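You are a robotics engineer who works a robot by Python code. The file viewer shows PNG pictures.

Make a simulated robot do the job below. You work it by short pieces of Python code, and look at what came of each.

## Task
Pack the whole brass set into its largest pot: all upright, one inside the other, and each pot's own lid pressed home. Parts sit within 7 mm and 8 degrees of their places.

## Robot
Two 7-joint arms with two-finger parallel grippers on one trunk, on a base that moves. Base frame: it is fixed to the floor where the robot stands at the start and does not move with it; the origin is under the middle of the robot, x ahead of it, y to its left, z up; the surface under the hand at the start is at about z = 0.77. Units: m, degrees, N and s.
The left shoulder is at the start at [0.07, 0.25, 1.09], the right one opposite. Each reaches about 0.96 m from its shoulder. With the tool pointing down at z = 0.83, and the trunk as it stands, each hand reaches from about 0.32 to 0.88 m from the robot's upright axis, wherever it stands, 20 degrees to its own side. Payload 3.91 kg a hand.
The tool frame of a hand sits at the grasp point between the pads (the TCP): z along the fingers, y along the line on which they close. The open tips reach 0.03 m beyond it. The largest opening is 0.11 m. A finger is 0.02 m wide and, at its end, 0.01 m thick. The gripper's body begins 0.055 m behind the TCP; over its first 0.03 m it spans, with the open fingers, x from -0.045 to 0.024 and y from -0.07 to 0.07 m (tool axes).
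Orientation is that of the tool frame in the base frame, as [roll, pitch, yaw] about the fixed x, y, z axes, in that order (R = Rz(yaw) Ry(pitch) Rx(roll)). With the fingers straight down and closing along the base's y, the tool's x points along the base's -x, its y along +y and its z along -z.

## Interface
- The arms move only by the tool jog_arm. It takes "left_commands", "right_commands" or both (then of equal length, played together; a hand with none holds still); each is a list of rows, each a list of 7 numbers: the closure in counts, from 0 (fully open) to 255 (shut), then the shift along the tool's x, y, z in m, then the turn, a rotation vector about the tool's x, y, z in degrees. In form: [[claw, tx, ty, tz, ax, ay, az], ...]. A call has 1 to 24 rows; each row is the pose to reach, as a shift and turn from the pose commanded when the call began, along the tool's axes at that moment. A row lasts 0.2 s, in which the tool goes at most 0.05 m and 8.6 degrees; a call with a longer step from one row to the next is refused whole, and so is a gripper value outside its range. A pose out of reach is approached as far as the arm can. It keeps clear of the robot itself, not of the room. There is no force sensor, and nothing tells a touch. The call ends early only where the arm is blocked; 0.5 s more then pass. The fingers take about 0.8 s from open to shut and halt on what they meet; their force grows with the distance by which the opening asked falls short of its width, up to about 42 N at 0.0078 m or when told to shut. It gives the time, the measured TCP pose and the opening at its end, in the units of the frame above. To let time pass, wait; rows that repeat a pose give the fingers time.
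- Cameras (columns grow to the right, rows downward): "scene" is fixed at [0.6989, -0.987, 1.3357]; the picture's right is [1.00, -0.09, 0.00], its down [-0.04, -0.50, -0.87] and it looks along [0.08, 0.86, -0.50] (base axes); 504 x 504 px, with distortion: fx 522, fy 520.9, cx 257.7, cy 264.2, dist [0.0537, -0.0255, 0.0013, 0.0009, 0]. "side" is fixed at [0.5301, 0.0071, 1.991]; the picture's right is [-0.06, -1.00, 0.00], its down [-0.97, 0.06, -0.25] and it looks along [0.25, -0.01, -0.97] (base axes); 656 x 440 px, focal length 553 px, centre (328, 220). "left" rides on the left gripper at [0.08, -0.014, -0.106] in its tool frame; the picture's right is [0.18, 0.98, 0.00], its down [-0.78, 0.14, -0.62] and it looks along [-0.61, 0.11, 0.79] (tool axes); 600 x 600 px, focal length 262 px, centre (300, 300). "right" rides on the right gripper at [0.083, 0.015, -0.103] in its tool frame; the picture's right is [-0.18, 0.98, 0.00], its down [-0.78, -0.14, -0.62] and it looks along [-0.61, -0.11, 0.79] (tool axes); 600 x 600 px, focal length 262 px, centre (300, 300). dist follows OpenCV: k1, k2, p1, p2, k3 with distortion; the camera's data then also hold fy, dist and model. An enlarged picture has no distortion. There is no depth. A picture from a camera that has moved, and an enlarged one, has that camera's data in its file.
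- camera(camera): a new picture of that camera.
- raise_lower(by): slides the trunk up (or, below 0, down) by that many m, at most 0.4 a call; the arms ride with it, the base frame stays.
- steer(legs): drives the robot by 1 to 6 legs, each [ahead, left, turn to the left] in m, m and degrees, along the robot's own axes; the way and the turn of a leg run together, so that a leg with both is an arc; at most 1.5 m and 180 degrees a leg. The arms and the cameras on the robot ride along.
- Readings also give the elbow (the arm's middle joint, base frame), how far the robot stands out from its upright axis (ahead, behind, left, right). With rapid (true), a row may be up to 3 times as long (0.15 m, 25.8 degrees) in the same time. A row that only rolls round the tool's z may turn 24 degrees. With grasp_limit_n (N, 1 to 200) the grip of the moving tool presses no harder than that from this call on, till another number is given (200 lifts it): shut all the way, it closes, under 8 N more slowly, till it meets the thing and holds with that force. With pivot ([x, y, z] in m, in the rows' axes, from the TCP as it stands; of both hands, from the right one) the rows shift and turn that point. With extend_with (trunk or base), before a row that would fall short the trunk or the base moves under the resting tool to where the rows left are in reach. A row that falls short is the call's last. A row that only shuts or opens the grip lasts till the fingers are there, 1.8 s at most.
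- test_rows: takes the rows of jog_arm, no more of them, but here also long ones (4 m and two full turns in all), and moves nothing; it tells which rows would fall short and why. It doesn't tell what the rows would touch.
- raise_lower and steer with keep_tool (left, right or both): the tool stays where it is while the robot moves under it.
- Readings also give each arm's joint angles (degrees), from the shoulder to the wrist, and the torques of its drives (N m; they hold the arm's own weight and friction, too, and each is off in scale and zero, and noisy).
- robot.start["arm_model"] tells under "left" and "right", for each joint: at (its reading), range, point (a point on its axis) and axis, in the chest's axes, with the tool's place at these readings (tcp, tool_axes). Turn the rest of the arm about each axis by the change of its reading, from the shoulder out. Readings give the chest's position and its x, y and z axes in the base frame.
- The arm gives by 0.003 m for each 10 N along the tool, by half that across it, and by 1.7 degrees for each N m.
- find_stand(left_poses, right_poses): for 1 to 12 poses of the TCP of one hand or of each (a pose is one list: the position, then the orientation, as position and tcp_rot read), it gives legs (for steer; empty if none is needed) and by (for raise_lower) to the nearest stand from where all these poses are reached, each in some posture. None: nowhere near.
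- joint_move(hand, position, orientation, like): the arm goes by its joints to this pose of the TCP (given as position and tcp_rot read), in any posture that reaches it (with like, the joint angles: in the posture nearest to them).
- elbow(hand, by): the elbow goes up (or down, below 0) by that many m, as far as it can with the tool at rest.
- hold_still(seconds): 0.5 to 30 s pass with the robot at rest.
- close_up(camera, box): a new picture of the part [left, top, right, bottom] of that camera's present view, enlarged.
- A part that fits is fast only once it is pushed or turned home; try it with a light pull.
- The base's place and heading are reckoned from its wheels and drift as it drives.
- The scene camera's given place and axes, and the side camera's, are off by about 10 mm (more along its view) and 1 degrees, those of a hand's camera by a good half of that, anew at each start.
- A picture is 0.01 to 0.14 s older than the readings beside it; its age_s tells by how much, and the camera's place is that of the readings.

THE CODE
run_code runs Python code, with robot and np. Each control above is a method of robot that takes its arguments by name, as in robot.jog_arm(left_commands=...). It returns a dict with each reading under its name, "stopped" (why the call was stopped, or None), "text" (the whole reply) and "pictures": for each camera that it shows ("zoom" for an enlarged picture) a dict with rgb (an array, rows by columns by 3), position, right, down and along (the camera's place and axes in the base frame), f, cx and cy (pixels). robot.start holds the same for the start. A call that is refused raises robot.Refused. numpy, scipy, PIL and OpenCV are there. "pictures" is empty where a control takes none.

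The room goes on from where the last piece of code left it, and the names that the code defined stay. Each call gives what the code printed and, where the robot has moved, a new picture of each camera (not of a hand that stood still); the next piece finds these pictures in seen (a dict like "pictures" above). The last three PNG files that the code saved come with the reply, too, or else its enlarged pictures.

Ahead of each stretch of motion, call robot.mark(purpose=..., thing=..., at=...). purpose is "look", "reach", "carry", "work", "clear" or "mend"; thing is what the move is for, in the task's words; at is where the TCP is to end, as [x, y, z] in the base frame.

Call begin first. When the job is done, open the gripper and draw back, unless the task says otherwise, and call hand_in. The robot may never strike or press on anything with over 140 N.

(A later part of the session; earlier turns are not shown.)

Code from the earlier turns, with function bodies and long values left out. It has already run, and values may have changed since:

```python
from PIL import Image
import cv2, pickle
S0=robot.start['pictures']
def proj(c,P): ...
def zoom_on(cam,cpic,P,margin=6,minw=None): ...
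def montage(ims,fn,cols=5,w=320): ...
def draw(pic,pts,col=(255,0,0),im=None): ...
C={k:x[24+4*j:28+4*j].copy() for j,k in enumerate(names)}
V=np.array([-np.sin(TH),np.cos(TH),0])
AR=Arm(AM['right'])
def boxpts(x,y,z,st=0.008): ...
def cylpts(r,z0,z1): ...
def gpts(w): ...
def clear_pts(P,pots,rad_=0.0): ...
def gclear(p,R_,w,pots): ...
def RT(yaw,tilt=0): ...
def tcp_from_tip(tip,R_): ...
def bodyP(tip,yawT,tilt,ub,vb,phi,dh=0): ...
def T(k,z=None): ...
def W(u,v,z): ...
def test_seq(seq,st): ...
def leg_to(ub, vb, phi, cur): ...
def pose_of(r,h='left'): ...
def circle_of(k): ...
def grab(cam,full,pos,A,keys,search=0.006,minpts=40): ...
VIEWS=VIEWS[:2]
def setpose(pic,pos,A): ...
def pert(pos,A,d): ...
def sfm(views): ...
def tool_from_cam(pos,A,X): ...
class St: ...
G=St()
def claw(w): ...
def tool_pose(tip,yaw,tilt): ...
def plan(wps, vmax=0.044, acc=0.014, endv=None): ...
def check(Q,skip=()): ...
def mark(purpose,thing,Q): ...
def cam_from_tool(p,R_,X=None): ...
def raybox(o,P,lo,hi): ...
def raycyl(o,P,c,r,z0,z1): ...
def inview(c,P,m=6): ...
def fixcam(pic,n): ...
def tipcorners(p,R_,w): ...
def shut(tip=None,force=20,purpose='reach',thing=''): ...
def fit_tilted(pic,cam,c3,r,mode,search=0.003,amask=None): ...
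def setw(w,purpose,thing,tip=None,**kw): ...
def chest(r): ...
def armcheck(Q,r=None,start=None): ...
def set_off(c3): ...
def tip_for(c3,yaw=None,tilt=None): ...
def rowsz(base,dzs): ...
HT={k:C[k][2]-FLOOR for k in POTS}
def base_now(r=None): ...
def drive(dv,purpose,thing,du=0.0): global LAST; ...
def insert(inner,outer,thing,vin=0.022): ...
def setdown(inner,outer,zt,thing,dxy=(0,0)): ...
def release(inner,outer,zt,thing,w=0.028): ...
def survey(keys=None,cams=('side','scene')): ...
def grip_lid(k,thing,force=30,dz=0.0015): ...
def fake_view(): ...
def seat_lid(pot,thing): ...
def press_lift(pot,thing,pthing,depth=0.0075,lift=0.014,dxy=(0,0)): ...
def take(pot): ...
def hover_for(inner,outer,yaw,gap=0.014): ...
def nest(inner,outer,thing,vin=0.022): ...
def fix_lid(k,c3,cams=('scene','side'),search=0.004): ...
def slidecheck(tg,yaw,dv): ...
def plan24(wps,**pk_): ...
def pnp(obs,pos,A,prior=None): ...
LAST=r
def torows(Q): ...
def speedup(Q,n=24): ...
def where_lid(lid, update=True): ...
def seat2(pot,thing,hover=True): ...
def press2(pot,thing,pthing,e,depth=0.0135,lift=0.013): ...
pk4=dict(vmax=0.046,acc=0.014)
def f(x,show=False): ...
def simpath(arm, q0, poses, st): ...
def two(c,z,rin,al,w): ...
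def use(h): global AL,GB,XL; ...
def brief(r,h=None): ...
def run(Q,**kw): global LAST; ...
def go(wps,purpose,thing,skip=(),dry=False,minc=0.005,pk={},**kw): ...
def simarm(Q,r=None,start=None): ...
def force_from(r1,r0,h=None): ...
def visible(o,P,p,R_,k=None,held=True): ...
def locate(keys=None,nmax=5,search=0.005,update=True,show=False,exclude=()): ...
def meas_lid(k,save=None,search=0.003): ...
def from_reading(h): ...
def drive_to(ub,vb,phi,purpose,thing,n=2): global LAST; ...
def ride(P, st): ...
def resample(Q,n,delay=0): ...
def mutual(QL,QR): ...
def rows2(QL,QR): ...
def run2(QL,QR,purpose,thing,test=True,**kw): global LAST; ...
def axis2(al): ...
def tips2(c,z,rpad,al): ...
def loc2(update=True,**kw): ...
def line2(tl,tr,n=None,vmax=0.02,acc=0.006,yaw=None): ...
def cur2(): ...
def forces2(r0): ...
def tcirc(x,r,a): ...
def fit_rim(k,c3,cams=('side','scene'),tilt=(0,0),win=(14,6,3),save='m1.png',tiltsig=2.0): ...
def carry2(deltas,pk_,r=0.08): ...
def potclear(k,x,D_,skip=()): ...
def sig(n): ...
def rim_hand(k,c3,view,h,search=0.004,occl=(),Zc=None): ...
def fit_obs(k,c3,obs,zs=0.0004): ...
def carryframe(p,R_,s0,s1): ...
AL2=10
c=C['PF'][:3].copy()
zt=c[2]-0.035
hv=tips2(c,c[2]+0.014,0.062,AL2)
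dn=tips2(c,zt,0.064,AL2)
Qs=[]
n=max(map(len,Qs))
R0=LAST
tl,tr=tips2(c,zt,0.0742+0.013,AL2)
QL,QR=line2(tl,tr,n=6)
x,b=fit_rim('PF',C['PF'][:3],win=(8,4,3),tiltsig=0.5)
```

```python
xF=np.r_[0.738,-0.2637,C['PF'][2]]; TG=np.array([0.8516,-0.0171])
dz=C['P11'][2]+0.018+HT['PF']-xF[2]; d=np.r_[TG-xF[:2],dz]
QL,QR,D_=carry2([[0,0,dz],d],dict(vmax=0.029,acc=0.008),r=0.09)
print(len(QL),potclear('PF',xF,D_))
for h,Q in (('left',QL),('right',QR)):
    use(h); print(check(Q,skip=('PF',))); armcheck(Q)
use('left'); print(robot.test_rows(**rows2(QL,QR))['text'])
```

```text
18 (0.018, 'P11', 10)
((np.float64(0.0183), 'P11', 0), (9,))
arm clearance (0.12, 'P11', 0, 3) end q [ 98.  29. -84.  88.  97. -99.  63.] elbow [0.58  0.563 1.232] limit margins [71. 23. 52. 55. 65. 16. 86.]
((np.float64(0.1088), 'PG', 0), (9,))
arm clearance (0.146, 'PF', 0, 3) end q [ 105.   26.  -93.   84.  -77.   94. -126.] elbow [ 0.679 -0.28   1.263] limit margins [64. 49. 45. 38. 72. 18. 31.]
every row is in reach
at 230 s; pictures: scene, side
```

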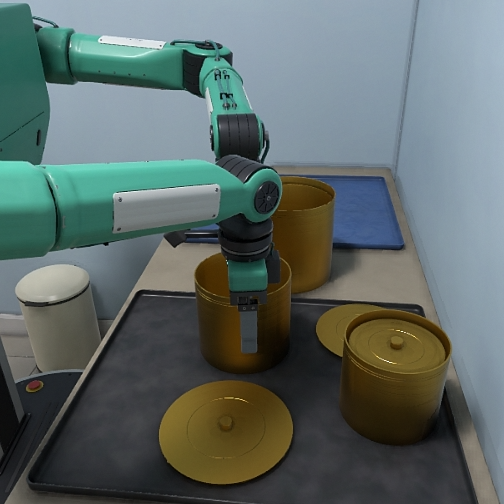

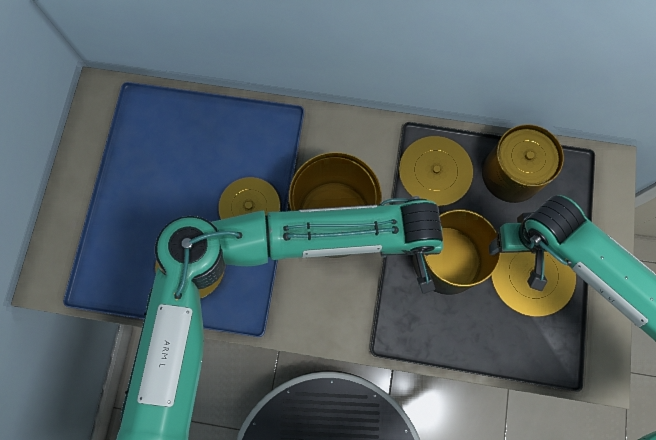

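```python
r=run2(QL,QR,'carry','ninth pot')
G.pots.remove('PF'); G.static.remove('PF'); PF0=C['PF'].copy()
forces2(R0)
x,b=fit_rim('PF',xF+d,tiltsig=1.0)
print('rim-target',(x[:2]-TG)*1000,'bottom-target',(b[:2]-TG)*1000,'bottom above rim',(b[2]-C['P11'][2])*1000)
```

```text
t 233.8 right stopped None pos [0.8437, -0.1249, 1.1092] [179.6, -0.4, 178.2] w 0.074 
 q [104.2, 25.6, -93.7, 83.6, -77.3, 93.6, -125.9] elbow [ 0.673 -0.27   1.271] 
 tau [22.85, 17.15, 4.33, -12.01, -3.27, 4.89, -0.32]
t 233.8 left stopped None pos [0.8533, 0.096, 1.1085] [-179.5, 0.0, 177.6] w 0.0738 
 q [97.8, 28.9, -83.9, 87.8, 96.5, -99.5, 63.0] elbow [0.57  0.554 1.237] 
 tau [26.11, 19.31, 5.53, -6.44, -3.22, -6.05, -0.14]
forces uvz left [-3.5 32.6  5.4] right [  9.3 -30.    7. ] outward 32.7 31.2 lift 12.4
rim PF [ 0.852  -0.0153  1.107 ] tilt [0.18 0.49] bottom [ 0.8516 -0.0165  0.9616] [('side', 188), ('scene', 42)]
rim-target [0.44983947 1.8002348 ] bottom-target [-0.01719272  0.56642531] bottom above rim 16.709287422283392
at 234 s; pictures: scene, right, left, side, m1.png
```

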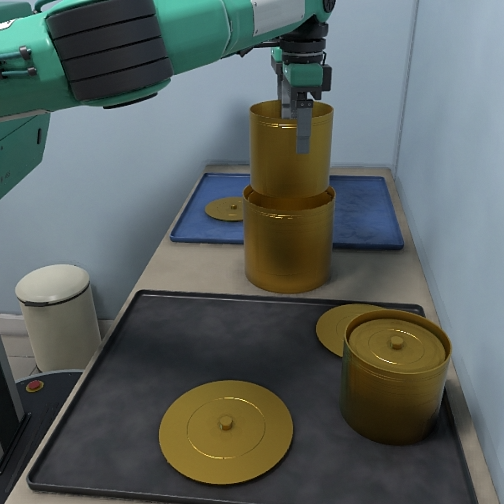

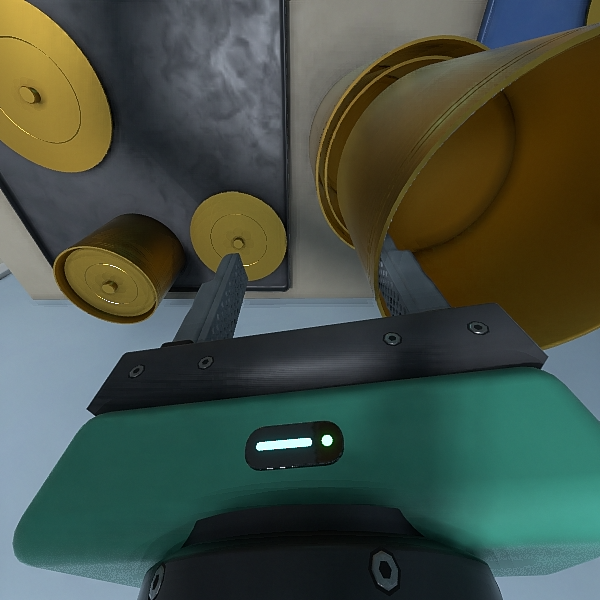

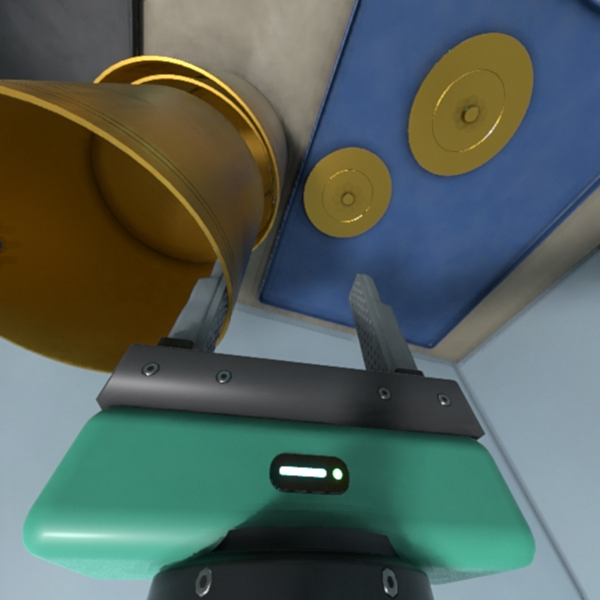

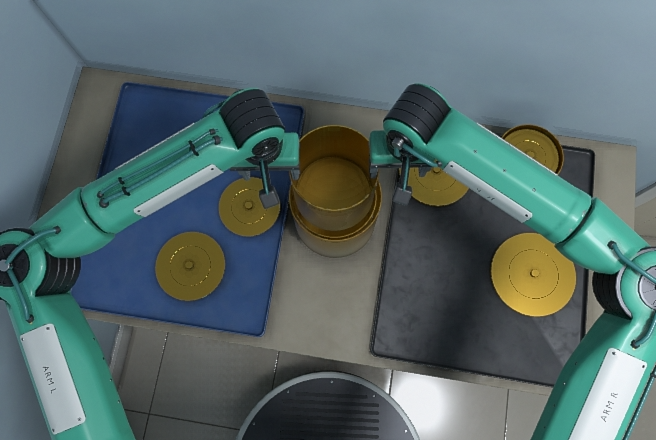

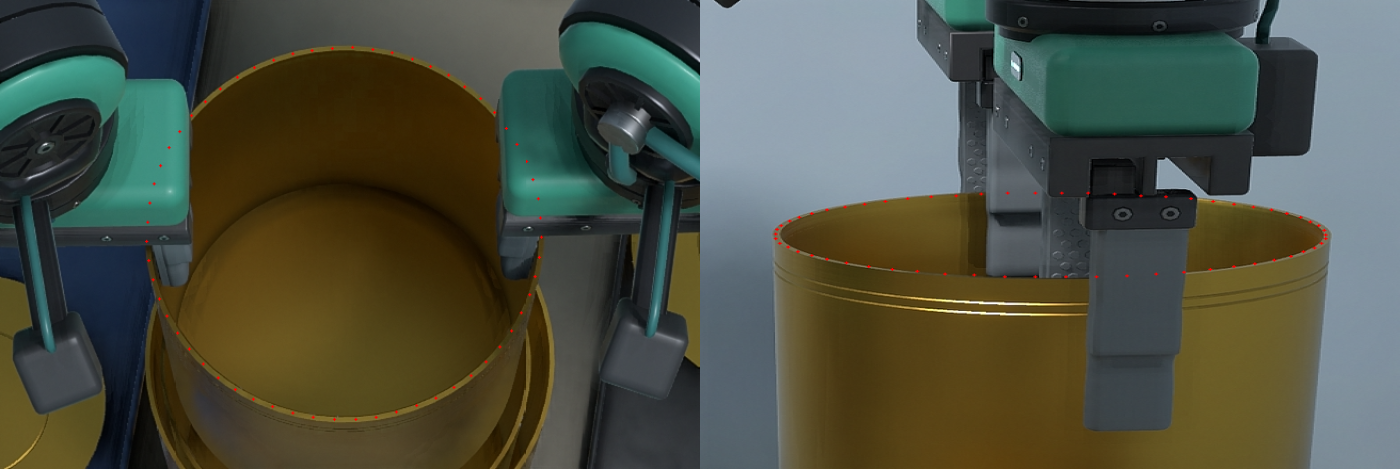

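```python
zF=C['PA'][2]-HT['PA']+0.0031+HT['PF']; print(zF)
dd=np.r_[TG-0.5*(x[:2]+b[:2]),zF+0.006-x[2]]
QL,QR,D_=carry2([np.r_[dd[:2],-0.012],dd],dict(vmax=0.022,acc=0.007),r=0.004)
print(len(QL),np.round(D_[:,2],3))
r=run2(QL,QR,'carry','ninth pot')
forces2(R0)
x2,b2=fit_rim('PF',x[:3]+dd,win=(7,4,3),tiltsig=0.5)
print('rim-target',(x2[:3]-np.r_[TG,zF])*1000)
```

```text
0.9151644451794023
12 [-0.005 -0.015 -0.029 -0.049 -0.07  -0.09  -0.111 -0.132 -0.152 -0.17
 -0.181 -0.186]
t 236.6 right stopped None pos [0.842, -0.1261, 0.9234] [179.5, -0.4, 178.2] w 0.0739 
 q [90.9, 26.1, -100.9, 85.8, -88.1, 79.2, -124.3] elbow [ 0.682 -0.268  1.182] 
 tau [24.55, 16.28, 2.8, -10.58, -3.05, 4.99, -0.23]
t 236.6 left stopped None pos [0.8512, 0.0931, 0.9248] [-179.4, -0.1, 177.6] w 0.0737 
 q [84.4, 29.6, -91.4, 89.7, 85.2, -85.1, 63.4] elbow [0.571 0.56  1.146] 
 tau [25.52, 20.81, 4.41, -6.26, -3.21, -5.57, -0.12]
forces uvz left [-3.1 30.8  4.6] right [  7.5 -29.4   5.8] outward 30.9 30.3 lift 10.4
rim PF [ 0.8508 -0.0169  0.9226] tilt [0.02 0.56] bottom [ 0.8508 -0.0183  0.7773] [('side', 166), ('scene', 67)]
rim-target [-0.76991204  0.20033786  7.44297046]
at 237 s; pictures: scene, right, left, side, m1.png
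```

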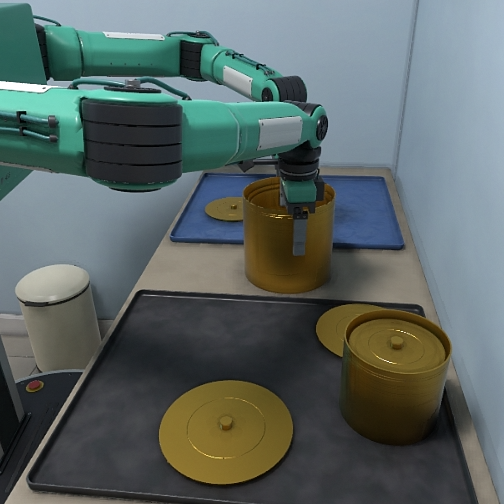

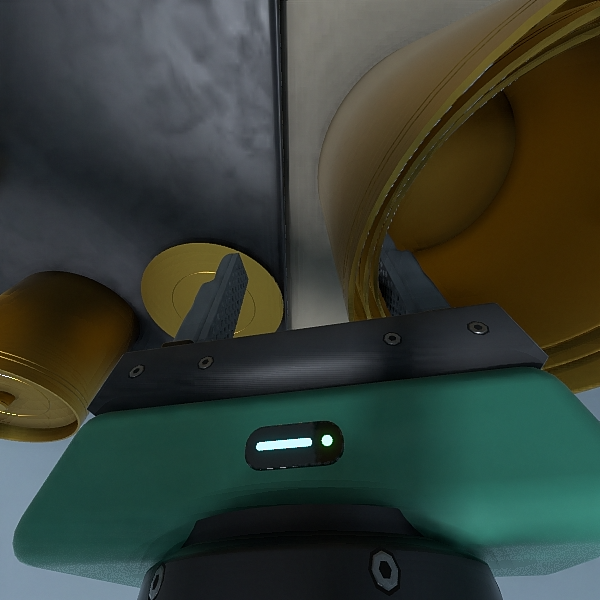

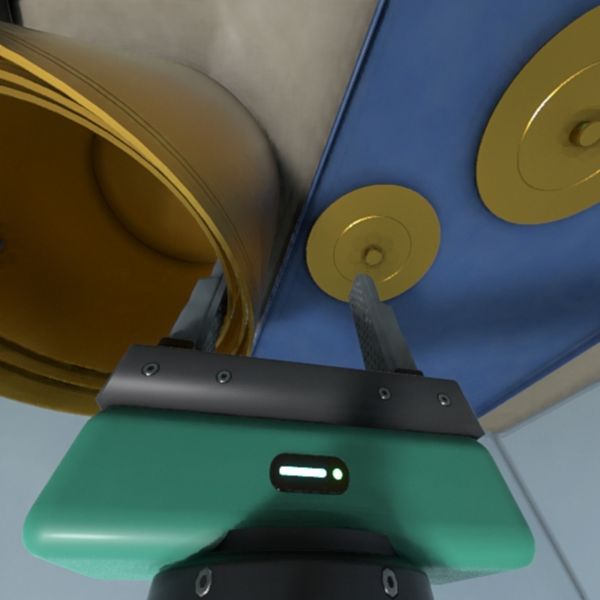

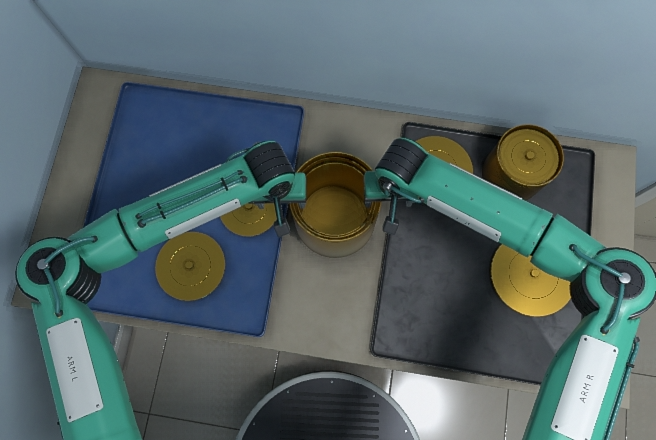

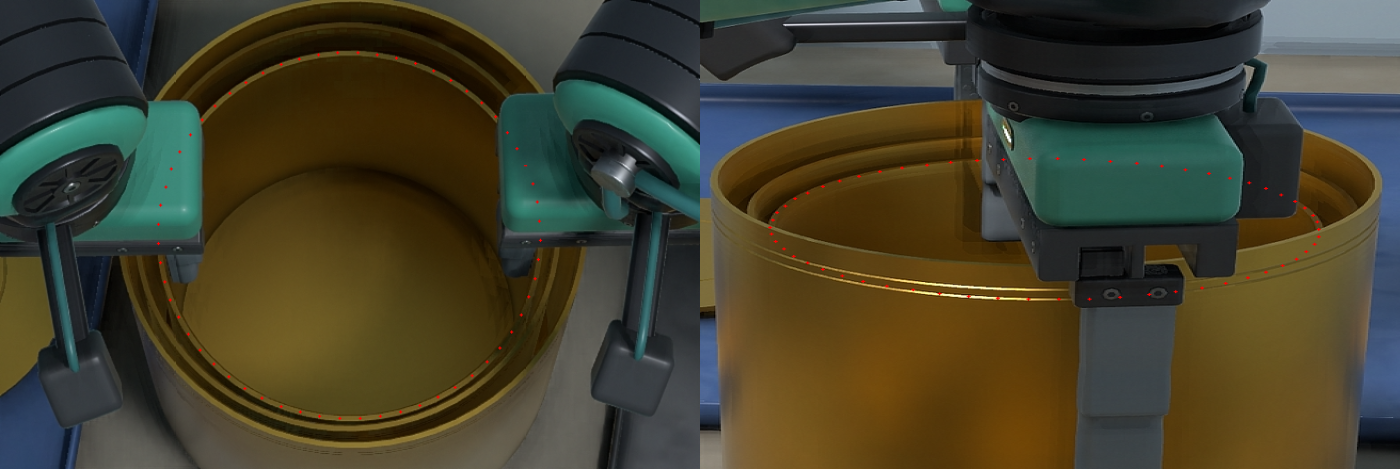

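```python
tl,tr=cur2(); dd=np.array([0.0006,0.0005,-0.0087])
QL,QR=line2(tl+dd,tr+dd,n=3)
r=run2(QL,QR,'carry','ninth pot')
forces2(R0)
x3,b3=fit_rim('PF',np.r_[x2[:2]+dd[:2],zF],win=(5,4,3),tiltsig=0.3)
print('rim-target',(x3[:3]-np.r_[TG,zF])*1000)
```

```text
t 237.6 right stopped None pos [0.8431, -0.1259, 0.9175] [179.4, -0.1, 178.2] w 0.0738 
 q [90.3, 25.9, -101.1, 85.5, -88.7, 78.5, -124.5] elbow [ 0.681 -0.274  1.181] 
 tau [23.2, 16.62, 2.62, -11.12, -2.85, 4.68, -0.29]
t 237.6 left stopped None pos [0.8496, 0.0939, 0.9158] [-179.3, 0.1, 177.7] w 0.0736 
 q [83.7, 29.7, -91.6, 89.6, 84.5, -84.5, 63.4] elbow [0.573 0.559 1.141] 
 tau [24.14, 19.99, 3.68, -5.89, -2.98, -5.61, -0.13]
forces uvz left [-4.2 30.   2.8] right [  7.9 -28.3   4. ] outward 30.3 29.2 lift 6.8
rim PF [ 0.8514 -0.0158  0.9147] tilt [0.11 0.49] bottom [ 0.8511 -0.017   0.7694] [('side', 117), ('scene', 34)]
rim-target [-0.23918258  1.31692513 -0.4925362 ]
at 238 s; pictures: scene, right, left, side, m1.png
```

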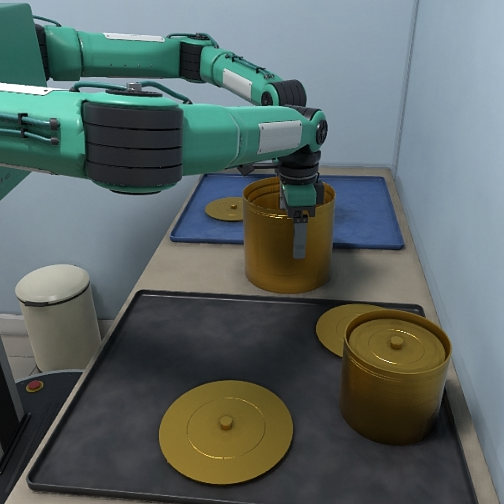

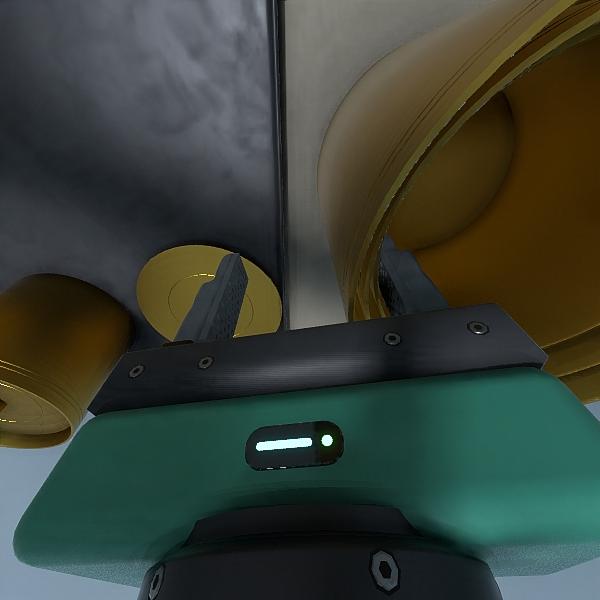

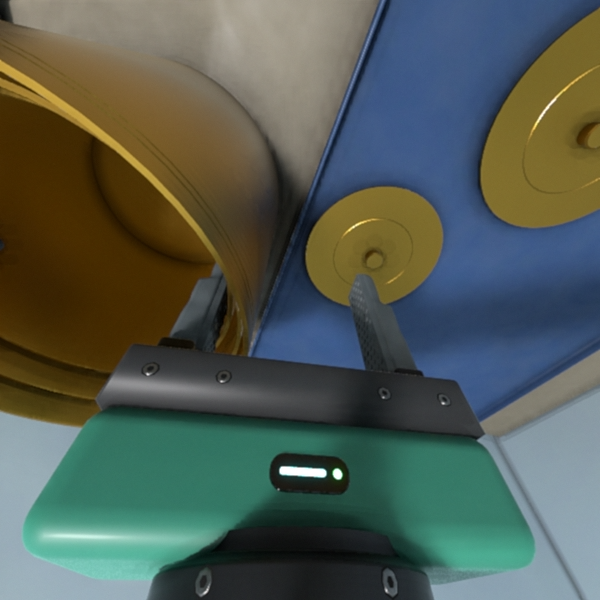

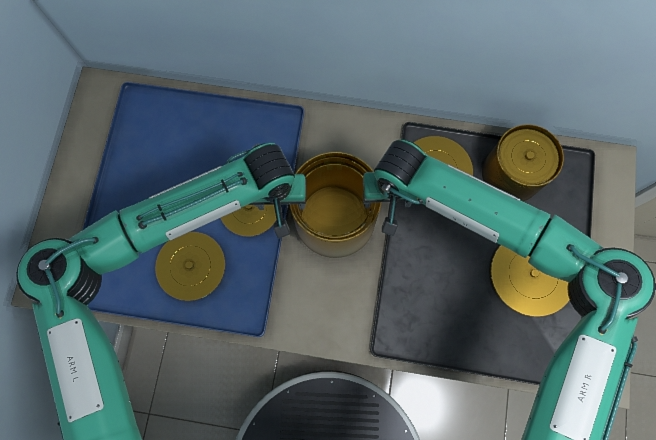

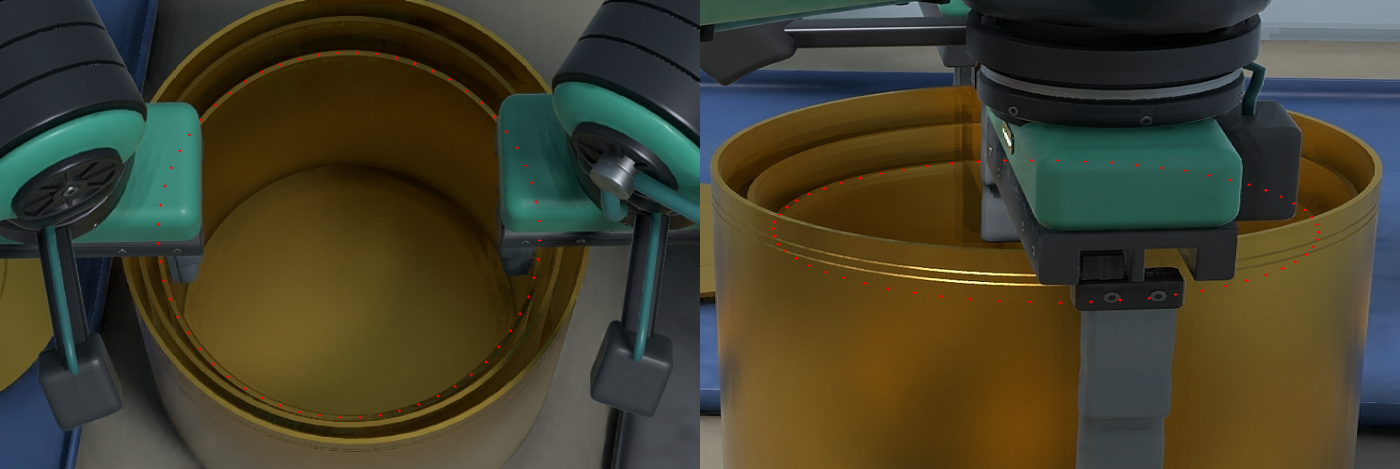

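```python
a2=axis2(AL2); Qs=[]
for h,s in (('left',1),('right',-1)):
    use(h); t=G.tip.copy(); Qs.append(plan([dict(tip=t-s*a2*0.024,r=0.006,v=0.010),dict(tip=np.r_[(t-s*a2*0.025)[:2],0.972])],vmax=0.032,acc=0.012))
n=max(map(len,Qs))
for i,h in enumerate(('left','right')): use(h); Qs[i]=resample(Qs[i],n); print(np.round((Qs[i][:,:3]-G.tip)*1000))
print(mutual(*Qs)); use('left')
r=run2(Qs[0],Qs[1],'clear','ninth pot')
loc2(search=0.006)
x4,b4=fit_rim('PF',np.r_[x3[:2],zF],win=(5,4,3),tiltsig=0.1)
```

```text
[[ -0.  -6.   0.]
 [ -1. -16.   0.]
 [ -1. -24.   4.]
 [ -1. -24.  19.]
 [ -1. -24.  43.]
 [ -1. -25.  70.]
 [ -1. -25.  86.]
 [ -1. -25.  93.]]
[[ 0.  6.  0.]
 [ 1. 16.  0.]
 [ 1. 24.  4.]
 [ 1. 24. 19.]
 [ 1. 24. 43.]
 [ 1. 25. 70.]
 [ 1. 25. 86.]
 [ 1. 25. 93.]]
0.05840000000000003
t 240.4 right stopped None pos [0.8469, -0.1147, 1.0095] [-180.0, -0.2, 178.0] w 0.0701 
 q [96.3, 24.7, -97.1, 85.2, -84.0, 86.1, -123.7] elbow [ 0.679 -0.262  1.227] 
 tau [23.71, -0.9, 9.96, -1.92, 0.31, 0.16, -0.17]
t 240.4 left stopped None pos [0.8527, 0.0804, 1.0083] [-180.0, 0.0, 178.2] w 0.0697 
 q [89.3, 27.7, -87.1, 88.9, 89.2, -92.4, 64.9] elbow [0.581 0.548 1.184] 
 tau [24.62, 0.29, 9.4, -0.21, -0.05, -0.15, -0.06]
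locate right {'P11': (71, 0.25), 'Lr3': (137, 0.35), 'PG': (62, 0.46), 'Lbig': (53, 0.29)} 
 tip [ 0.85   -0.1147  0.9722] err mm [0.4 1.  0.2] rot vs reading [0.01 0.11 0.25] sig [0.05 0.07 0.06] world-read [ 3.3 -0.  -7.3]
locate left {'P11': (115, 0.4), 'Le': (180, 0.38), 'Lb': (137, 0.23)} 
 tip [0.8575 0.0797 0.9704] err mm [ 0.2  1.2 -1.6] rot vs reading [-0.14  0.24 -0.12] sig [0.08 0.12 0.07] world-read [ 4.9 -0.6 -7.9]
rim PF [ 0.8521 -0.0164  0.9152] tilt [0.25 0.97] bottom [ 0.8515 -0.0188  0.7699] [('side', 163), ('scene', 65)]
at 240 s; pictures: scene, right, left, side, m1.png
```

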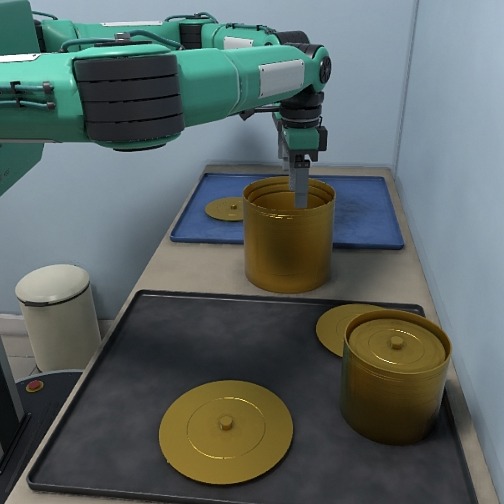

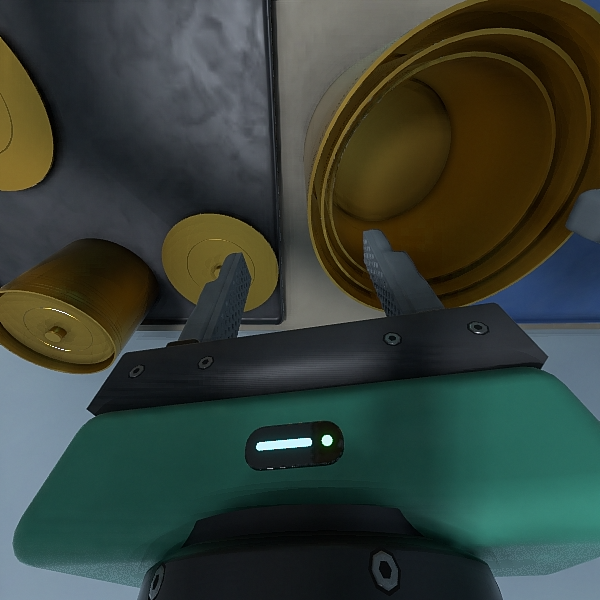

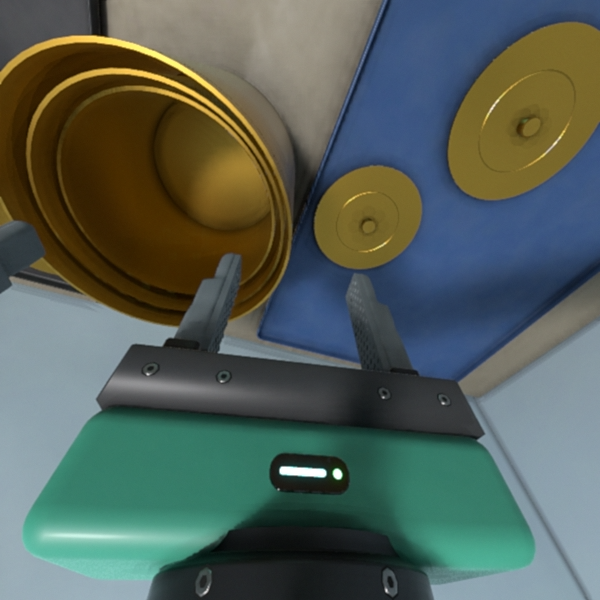

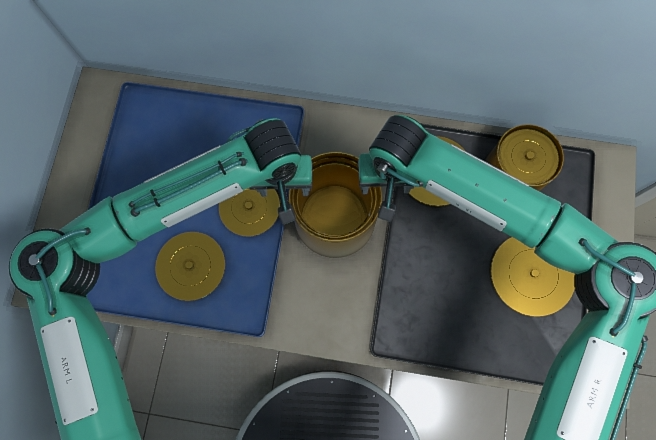

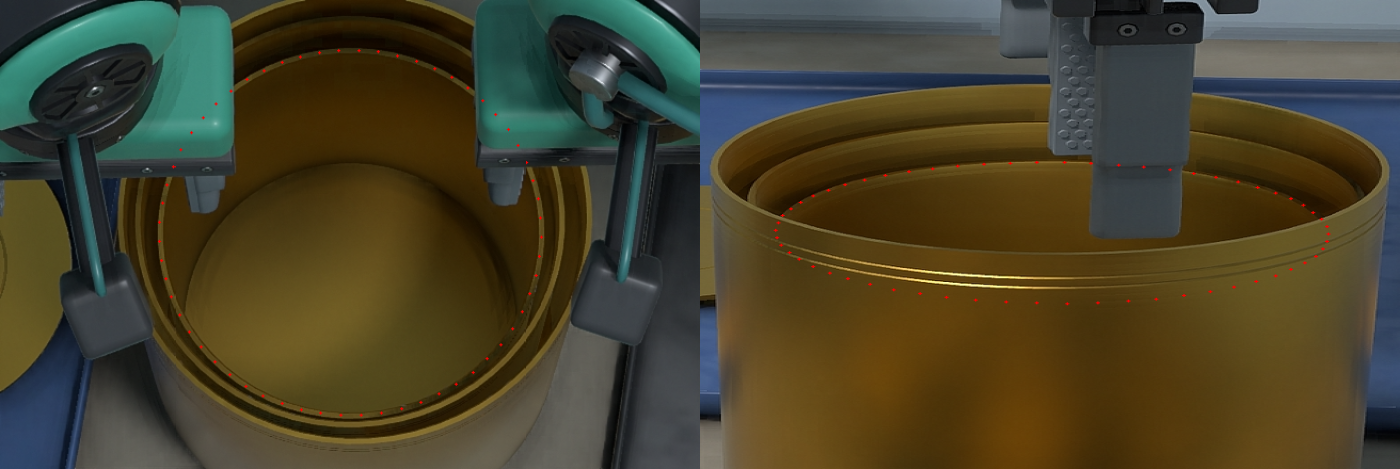

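```python
vr,vl=VIEWS[-2],VIEWS[-1]; ims=[]; RM={}
for k,c3,oc in (('P11',C['P11'][:3],()),('PA',C['PA'][:3],('P11',)),('PF',np.r_[x4[:2],zF],('P11','PA'))):
    os_=[o for o in (rim_hand(k,c3,v,h,0.003,occl=oc) for v,h in ((vl,'left'),(vr,'right'))) if o]
    RM[k]=fit_obs(k,c3,os_,zs=0.001); ims+=[draw(o[0],o[2]) for o in os_]
montage(ims,'m1.png',cols=3,w=450)
# finger profile, right hand: rectify onto the plane of the fingers' camera-side face
use('right'); p0,R0_=np.zeros(3),np.eye(3); pos,A=cam_from_tool(p0,R0_); cp=setpose(S0['right'],pos,A); w=LAST['right_width']/2
outs=[]
for s in (1,-1):
    P=np.array([[0.01,s*y,z] for y in (w-.004,w+.03) for z in (-.06,.035)])
    z=zoom_on('right',cp,P); cz=setpose(z,pos,A)
    ys=np.arange(-0.005,0.03,0.0001); zs=np.arange(-0.06,0.036,0.0001); Y,Z=np.meshgrid(ys,zs)
    uv=proj(cz,np.c_[np.full(Y.size,0.01),s*(w+Y.ravel()),Z.ravel()]).reshape(*Y.shape,2)
    im=cv2.remap(z['rgb'],(uv[...,0]-.5).astype('f4'),(uv[...,1]-.5).astype('f4'),cv2.INTER_LINEAR)
    im=np.clip((im/255.)**0.6*255,0,255).astype('u1')
    for y in np.arange(0,0.03,0.005): im[::6,int(round((y+.005)/.0001))]=(255,0,0)
    for zz in np.arange(-0.05,0.035,0.01): im[int(round((zz+.06)/.0001)),::6]=(255,255,0)
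    outs.append(im)
Image.fromarray(np.concatenate(outs,1)).save('m0.png'); use('left')
```

```text
P11 [ 0.8503 -0.0178  0.945 ] sig mm [0.02 0.02 0.05] [(106, 127, 0.29), (74, 78, 0.33)]
PA [ 0.8528 -0.0162  0.93  ] sig mm [0.01 0.02 0.03] [(109, 155, 0.2), (107, 148, 0.5)]
PF [ 0.8521 -0.0166  0.9149] sig mm [0.02 0.02 0.03] [(128, 152, 0.48), (79, 148, 0.43)]
at 240 s; pictures: m1.png, m0.png
```

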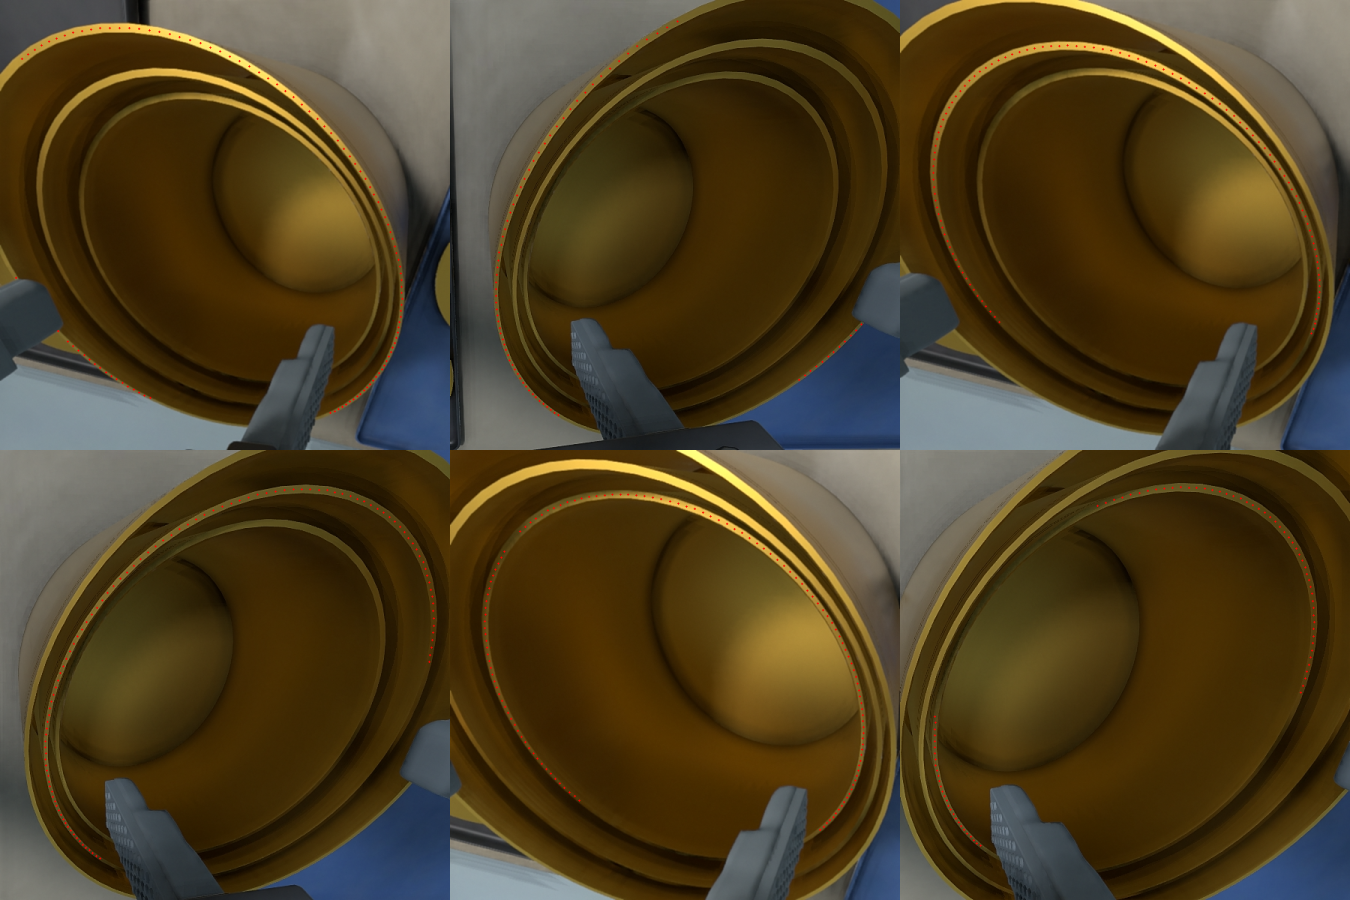

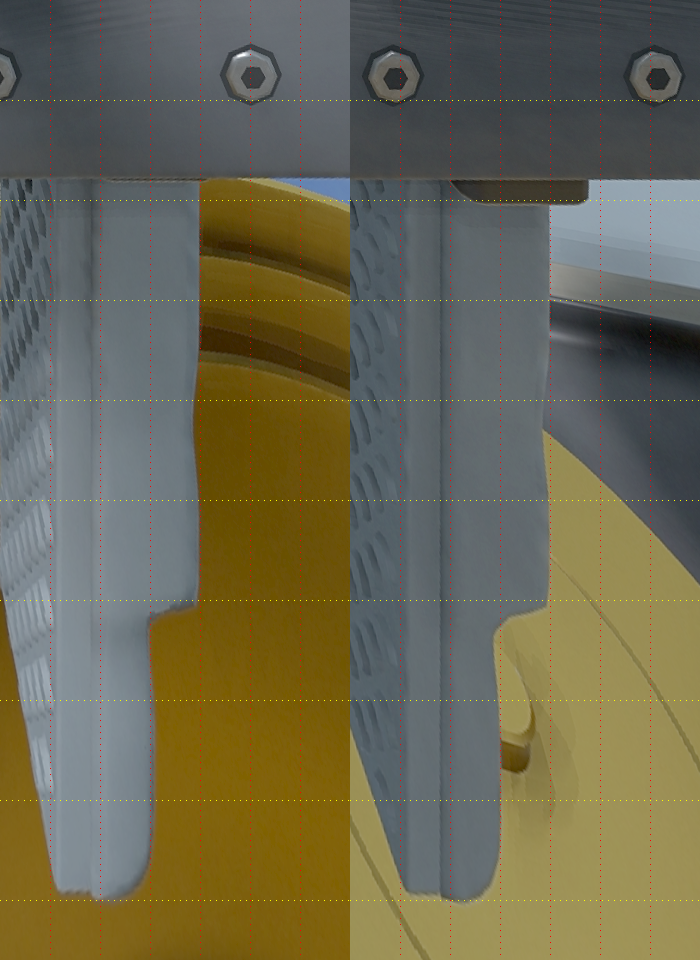

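```python
C['PA'][:3]=RM['PA']; C['PF'][:3]=RM['PF']
C['Lr2']=np.array([0.9315,-0.4356,0.8828,C['Lr2'][3]])
use('left'); QL=plan([dict(tip=T('Le',0.968)+0.004*V,w=0.034,r=0.05),dict(tip=T('Le',C['Le'][2]+0.028),yaw=180)],**pk4)
use('right'); QR=plan([dict(tip=T('Lr2',0.975),yaw=158,w=0.034,r=0.10),dict(tip=T('Lr2',C['Lr2'][2]+0.030),yaw=155)],**pk4)
n=max(len(QL),len(QR)); print(len(QL),len(QR))
use('left'); QL=resample(QL,n); print(check(QL)); armcheck(QL)
use('right'); QR=resample(QR,n); print(check(QR)); armcheck(QR)
use('left'); print(robot.test_rows(**rows2(QL,QR))['text'])
stc=(0.201,0.083,6.58,LAST['chest position'][2])
use('right'); simpath(AR,LAST['right_joint angles'],[tool_pose(t,y,0) for t,y in ((T('PG',.913),155),(T('PG',.846),155),(T('PG',1.04),155),(W(.80,-.10,1.0),165),(W(.80,-.10,.88),165),(T('PG',.913),155),(T('PG',1.04),155),(T('P11',1.045),180),(T('P11',.852),180))],stc); use('left')
```

```text
10 12
((np.float64(0.0248), 'P11', 2), (9,))
arm clearance (0.082, 'P11', 11, 3) end q [ 77.  35. -93.  83.  80. -78.  43.] elbow [0.552 0.594 1.101] limit margins [ 81.  51.  54.  55.  75.  23. 108.]
((np.float64(0.0182), 'PG', 12), (9,))
arm clearance (0.07, 'back', 10, 3) end q [  91.   38.  -99.   54.  -84.   83. -133.] elbow [ 0.655 -0.348  1.177] limit margins [74. 48. 48. 52. 80. 28. 38.]
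every row is in reach
  [ 1.003 -0.227  0.943] [  90.   38. -100.   54.  -84.   83. -133.] elbow [ 0.655 -0.348  1.177] clr 0.070 back
  [ 1.003 -0.227  0.876] [  85.   36. -100.   51.  -85.   77. -134.] elbow [ 0.658 -0.339  1.145] clr 0.070 back
  [ 1.003 -0.227  1.07 ] [ 100.   37.  -98.   53.  -82.   94. -133.] elbow [ 0.652 -0.345  1.233] clr 0.070 back
  [ 0.8  -0.1   1.03] [ 101.   49.  -98.  105.  -83.   89. -104.] elbow [ 0.605 -0.415  1.226] clr 0.273 back
  [ 0.8  -0.1   0.91] [  91.   49. -103.  104.  -92.   78. -103.] elbow [ 0.613 -0.41   1.178] clr 0.182 P11
  [ 1.003 -0.227  0.943] [  91.   38. -100.   54.  -84.   83. -133.] elbow [ 0.655 -0.348  1.178] clr 0.070 back
  [ 1.003 -0.227  1.07 ] [ 100.   37.  -98.   53.  -82.   94. -133.] elbow [ 0.652 -0.345  1.234] clr 0.070 back
  [0.835 0.163 1.075] [ 102.   13.  -94.   77.  -78.   91. -109.] elbow [ 0.695 -0.18   1.256] clr 0.238 back
  [0.835 0.163 0.882] [  88.   12. -103.   77.  -89.   77. -108.] elbow [ 0.703 -0.173  1.156] clr 0.077 P11
at 240 s; pictures: scene, side
```

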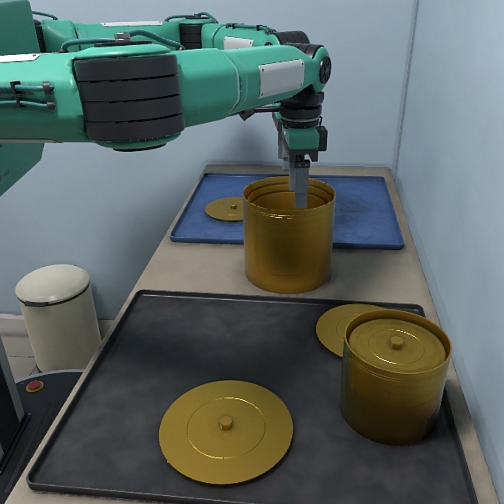

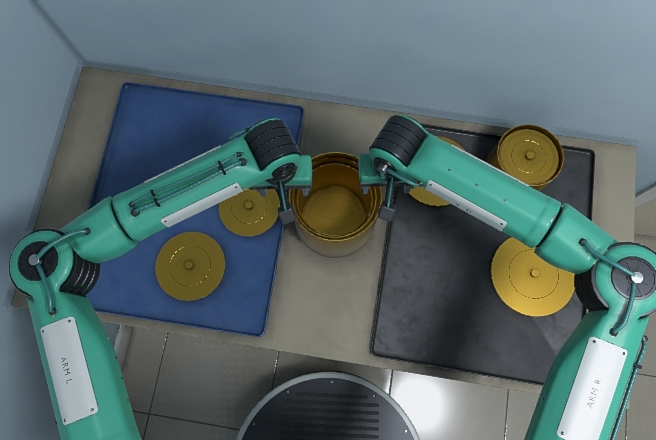

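```python
def run2m(QL,QR,purpose,thing,mh='right',**kw):
    global LAST
    rw=rows2(QL,QR); t=robot.test_rows(**rw)['text']; assert t.startswith('every row'),t
    use(mh); mark(purpose,thing,QR if mh=='right' else QL); r=robot.jog_arm(**rw,**kw); LAST=r
    for h,Q in (('right',QR),('left',QL)):
        use(h); G.tip=Q[-1,:3].copy(); G.yaw,G.tilt,G.w=Q[-1,3:6]; G.log.append((Q[-1].copy(),{k:v for k,v in r.items() if k!='pictures'})); brief(r)
    if r['stopped'] or 'short' in r['text']: print(r['text'])
    use(mh); return r
use('left'); QL=resample(plan([dict(tip=T('Le',0.968)+0.004*V,w=0.034,r=0.05),dict(tip=T('Le',C['Le'][2]+0.035),yaw=180)],**pk4),len(QR))
r=run2m(QL,QR,'reach','seventh pot')
use('left'); locate()
use('right'); locate(search=0.007)
G.lid=np.array([0,0,G.tip[2]-C['Lr2'][2]]); set_off(C['Lr2'][:3]); o=meas_lid('Lr2','m1.png')
cf=fix_lid('Lr2',C['Lr2'][:3],search=0.002)
```

```text
t 243.9 right stopped None pos [0.9257, -0.4353, 0.9504] [-180.0, -0.1, 142.9] w 0.0338 
 q [89.2, 38.7, -97.7, 55.2, -85.9, 82.7, -132.2] elbow [ 0.648 -0.355  1.19 ] 
 tau [24.05, -0.08, 8.11, -2.12, 0.19, 0.05, -0.11]
t 243.9 left stopped None pos [0.881, 0.1761, 0.8482] [180.0, -0.2, 168.1] w 0.035 
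 q [76.4, 35.4, -92.0, 83.4, 80.0, -78.9, 42.8] elbow [0.54  0.59  1.115] 
 tau [24.15, 2.15, 8.41, 1.14, 0.0, -0.13, -0.13]
locate left {'Le': (133, 0.24), 'Lb': (53, 0.26)} 
 tip [0.8872 0.1768 0.8111] err mm [-0.8 -0.6  1.5] rot vs reading [-0.05  0.09 -0.08] sig [0.18 0.26 0.09] world-read [ 6.3  0.7 -7.1]
locate right {'PG': (111, 0.38), 'Lr3': (88, 0.21), 'Lbig': (54, 0.23)} 
 tip [ 0.9294 -0.4363  0.9131] err mm [-2.1 -0.7  0.3] rot vs reading [-0.03 -0.11  0.2 ] sig [0.08 0.07 0.06] world-read [ 3.7 -1.  -7.3]
lid Lr2 [ 0.9317 -0.4357  0.8824] tilt [-0.09  0.11] 129 of 129 in tool mm [-1.44  1.83 30.7 ]
fixed cams lid [ 0.9319 -0.4359  0.8825] minus expected mm [ 0.4 -0.3 -0.3] [('scene', 89), ('side', 93)]
at 244 s; pictures: scene, right, left, side, m1.png
```

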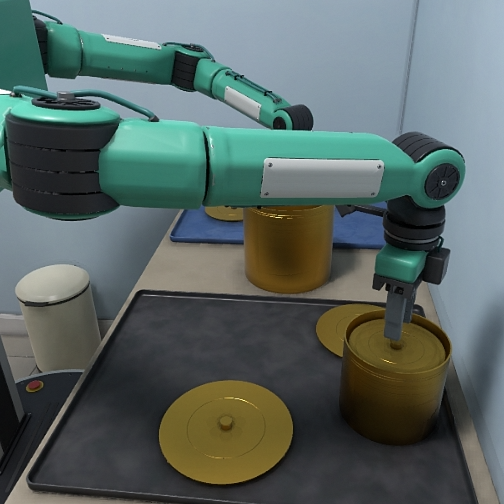

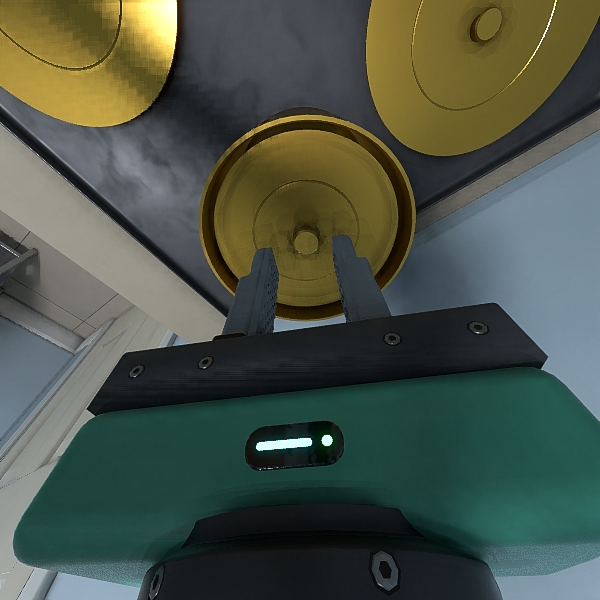

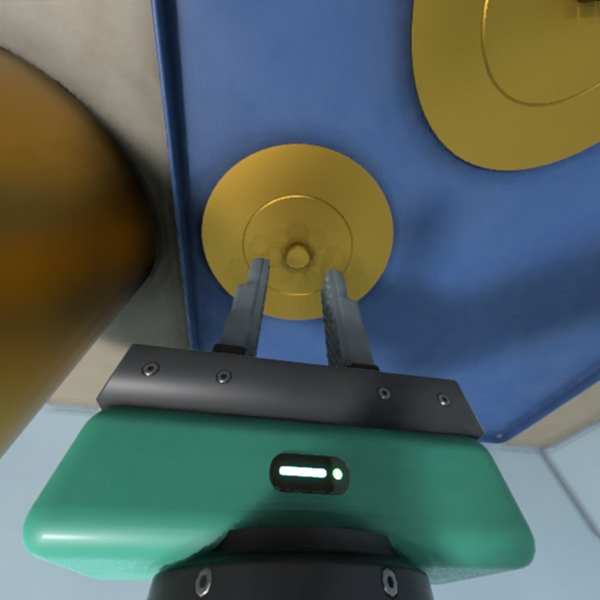

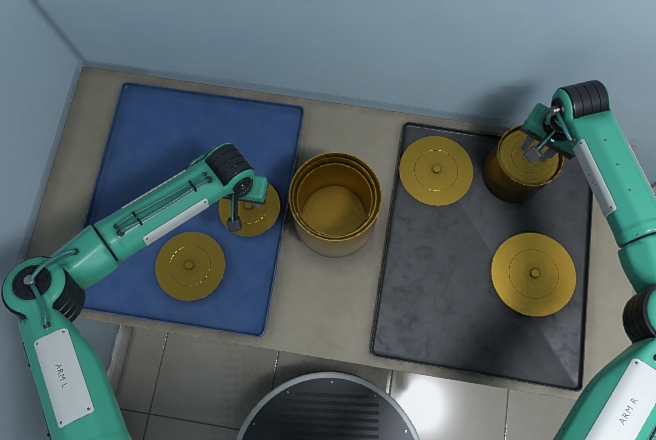

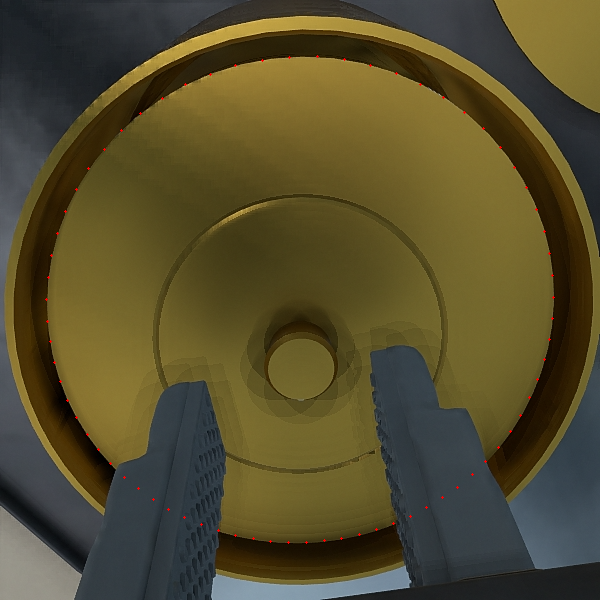

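```python
def grip_lid2(k,thing,force=200,dz=0.0015,skip=(),first=True):
    if first: locate()
    r=go([dict(tip=T(k,C[k][2]+0.015),r=0.003,v=0.012),dict(tip=T(k,C[k][2]+dz),v=0.010)],'reach',thing,skip=skip)
    locate(); e=G.tip-T(k,C[k][2]+dz); print('grip err',e*1000)
    assert np.abs(e).max()<0.004
    r=shut(T(k,C[k][2]+dz) if np.linalg.norm(e)>0.001 else None,force,thing=thing)
    if k in G.static: G.static.remove(k)
    G.meas=tool_pose(G.tip,G.yaw,G.tilt); G.lid=np.array([0,0,dz]); G.held=(C[k][3]+0.001,0.009)
    locate(); o=meas_lid(k,'m1.png'); set_off(o[0]); return o
C['Lr2'][:3]=[0.9317,-0.4357,0.8825]
o=grip_lid2('Lr2','seventh pot',skip=('PG',),first=False); R0=LAST
```

```text
3 rows; clearance ((np.float64(0.0623), 'back', 3), (9,))
t 245.1 right stopped None pos [0.9303, -0.4348, 0.9197] [-180.0, -0.1, 142.9] w 0.0338 
 q [86.7, 37.5, -97.8, 53.0, -86.2, 80.4, -133.1] elbow [ 0.65  -0.346  1.171] 
 tau [24.3, 0.54, 7.66, -1.64, 0.3, 0.06, -0.16]
locate right {'PG': (109, 0.41), 'Lr3': (76, 0.17), 'Lbig': (46, 0.3)} 
 tip [ 0.9327 -0.4363  0.8833] err mm [ 1.  -0.6 -0.7] rot vs reading [-0.02 -0.12  0.17] sig [0.06 0.05 0.04] world-read [ 2.4 -1.5 -6.4]
grip err [ 1.03830134 -0.59323599 -0.67335441]
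t 245.8 right stopped None pos [0.9283, -0.4346, 0.9198] [-180.0, -0.1, 142.9] w 0.0161 
 q [86.8, 37.6, -97.8, 53.3, -86.2, 80.5, -133.0] elbow [ 0.65  -0.347  1.172] 
 tau [23.84, -1.47, 7.89, -2.17, 0.27, 0.08, -0.15]
locate right {'PG': (114, 0.39), 'Lr3': (76, 0.18), 'Lbig': (46, 0.25)} 
 tip [ 0.932  -0.4359  0.8839] err mm [ 0.3 -0.2 -0.1] rot vs reading [-0.01 -0.06  0.23] sig [0.06 0.05 0.04] world-read [ 3.7 -1.4 -5.9]
lid Lr2 [ 0.9317 -0.4357  0.8824] tilt [-0.13  0.12] 124 of 124 in tool mm [0.42 0.05 1.48]
at 246 s; pictures: scene, right, side, m1.png
```

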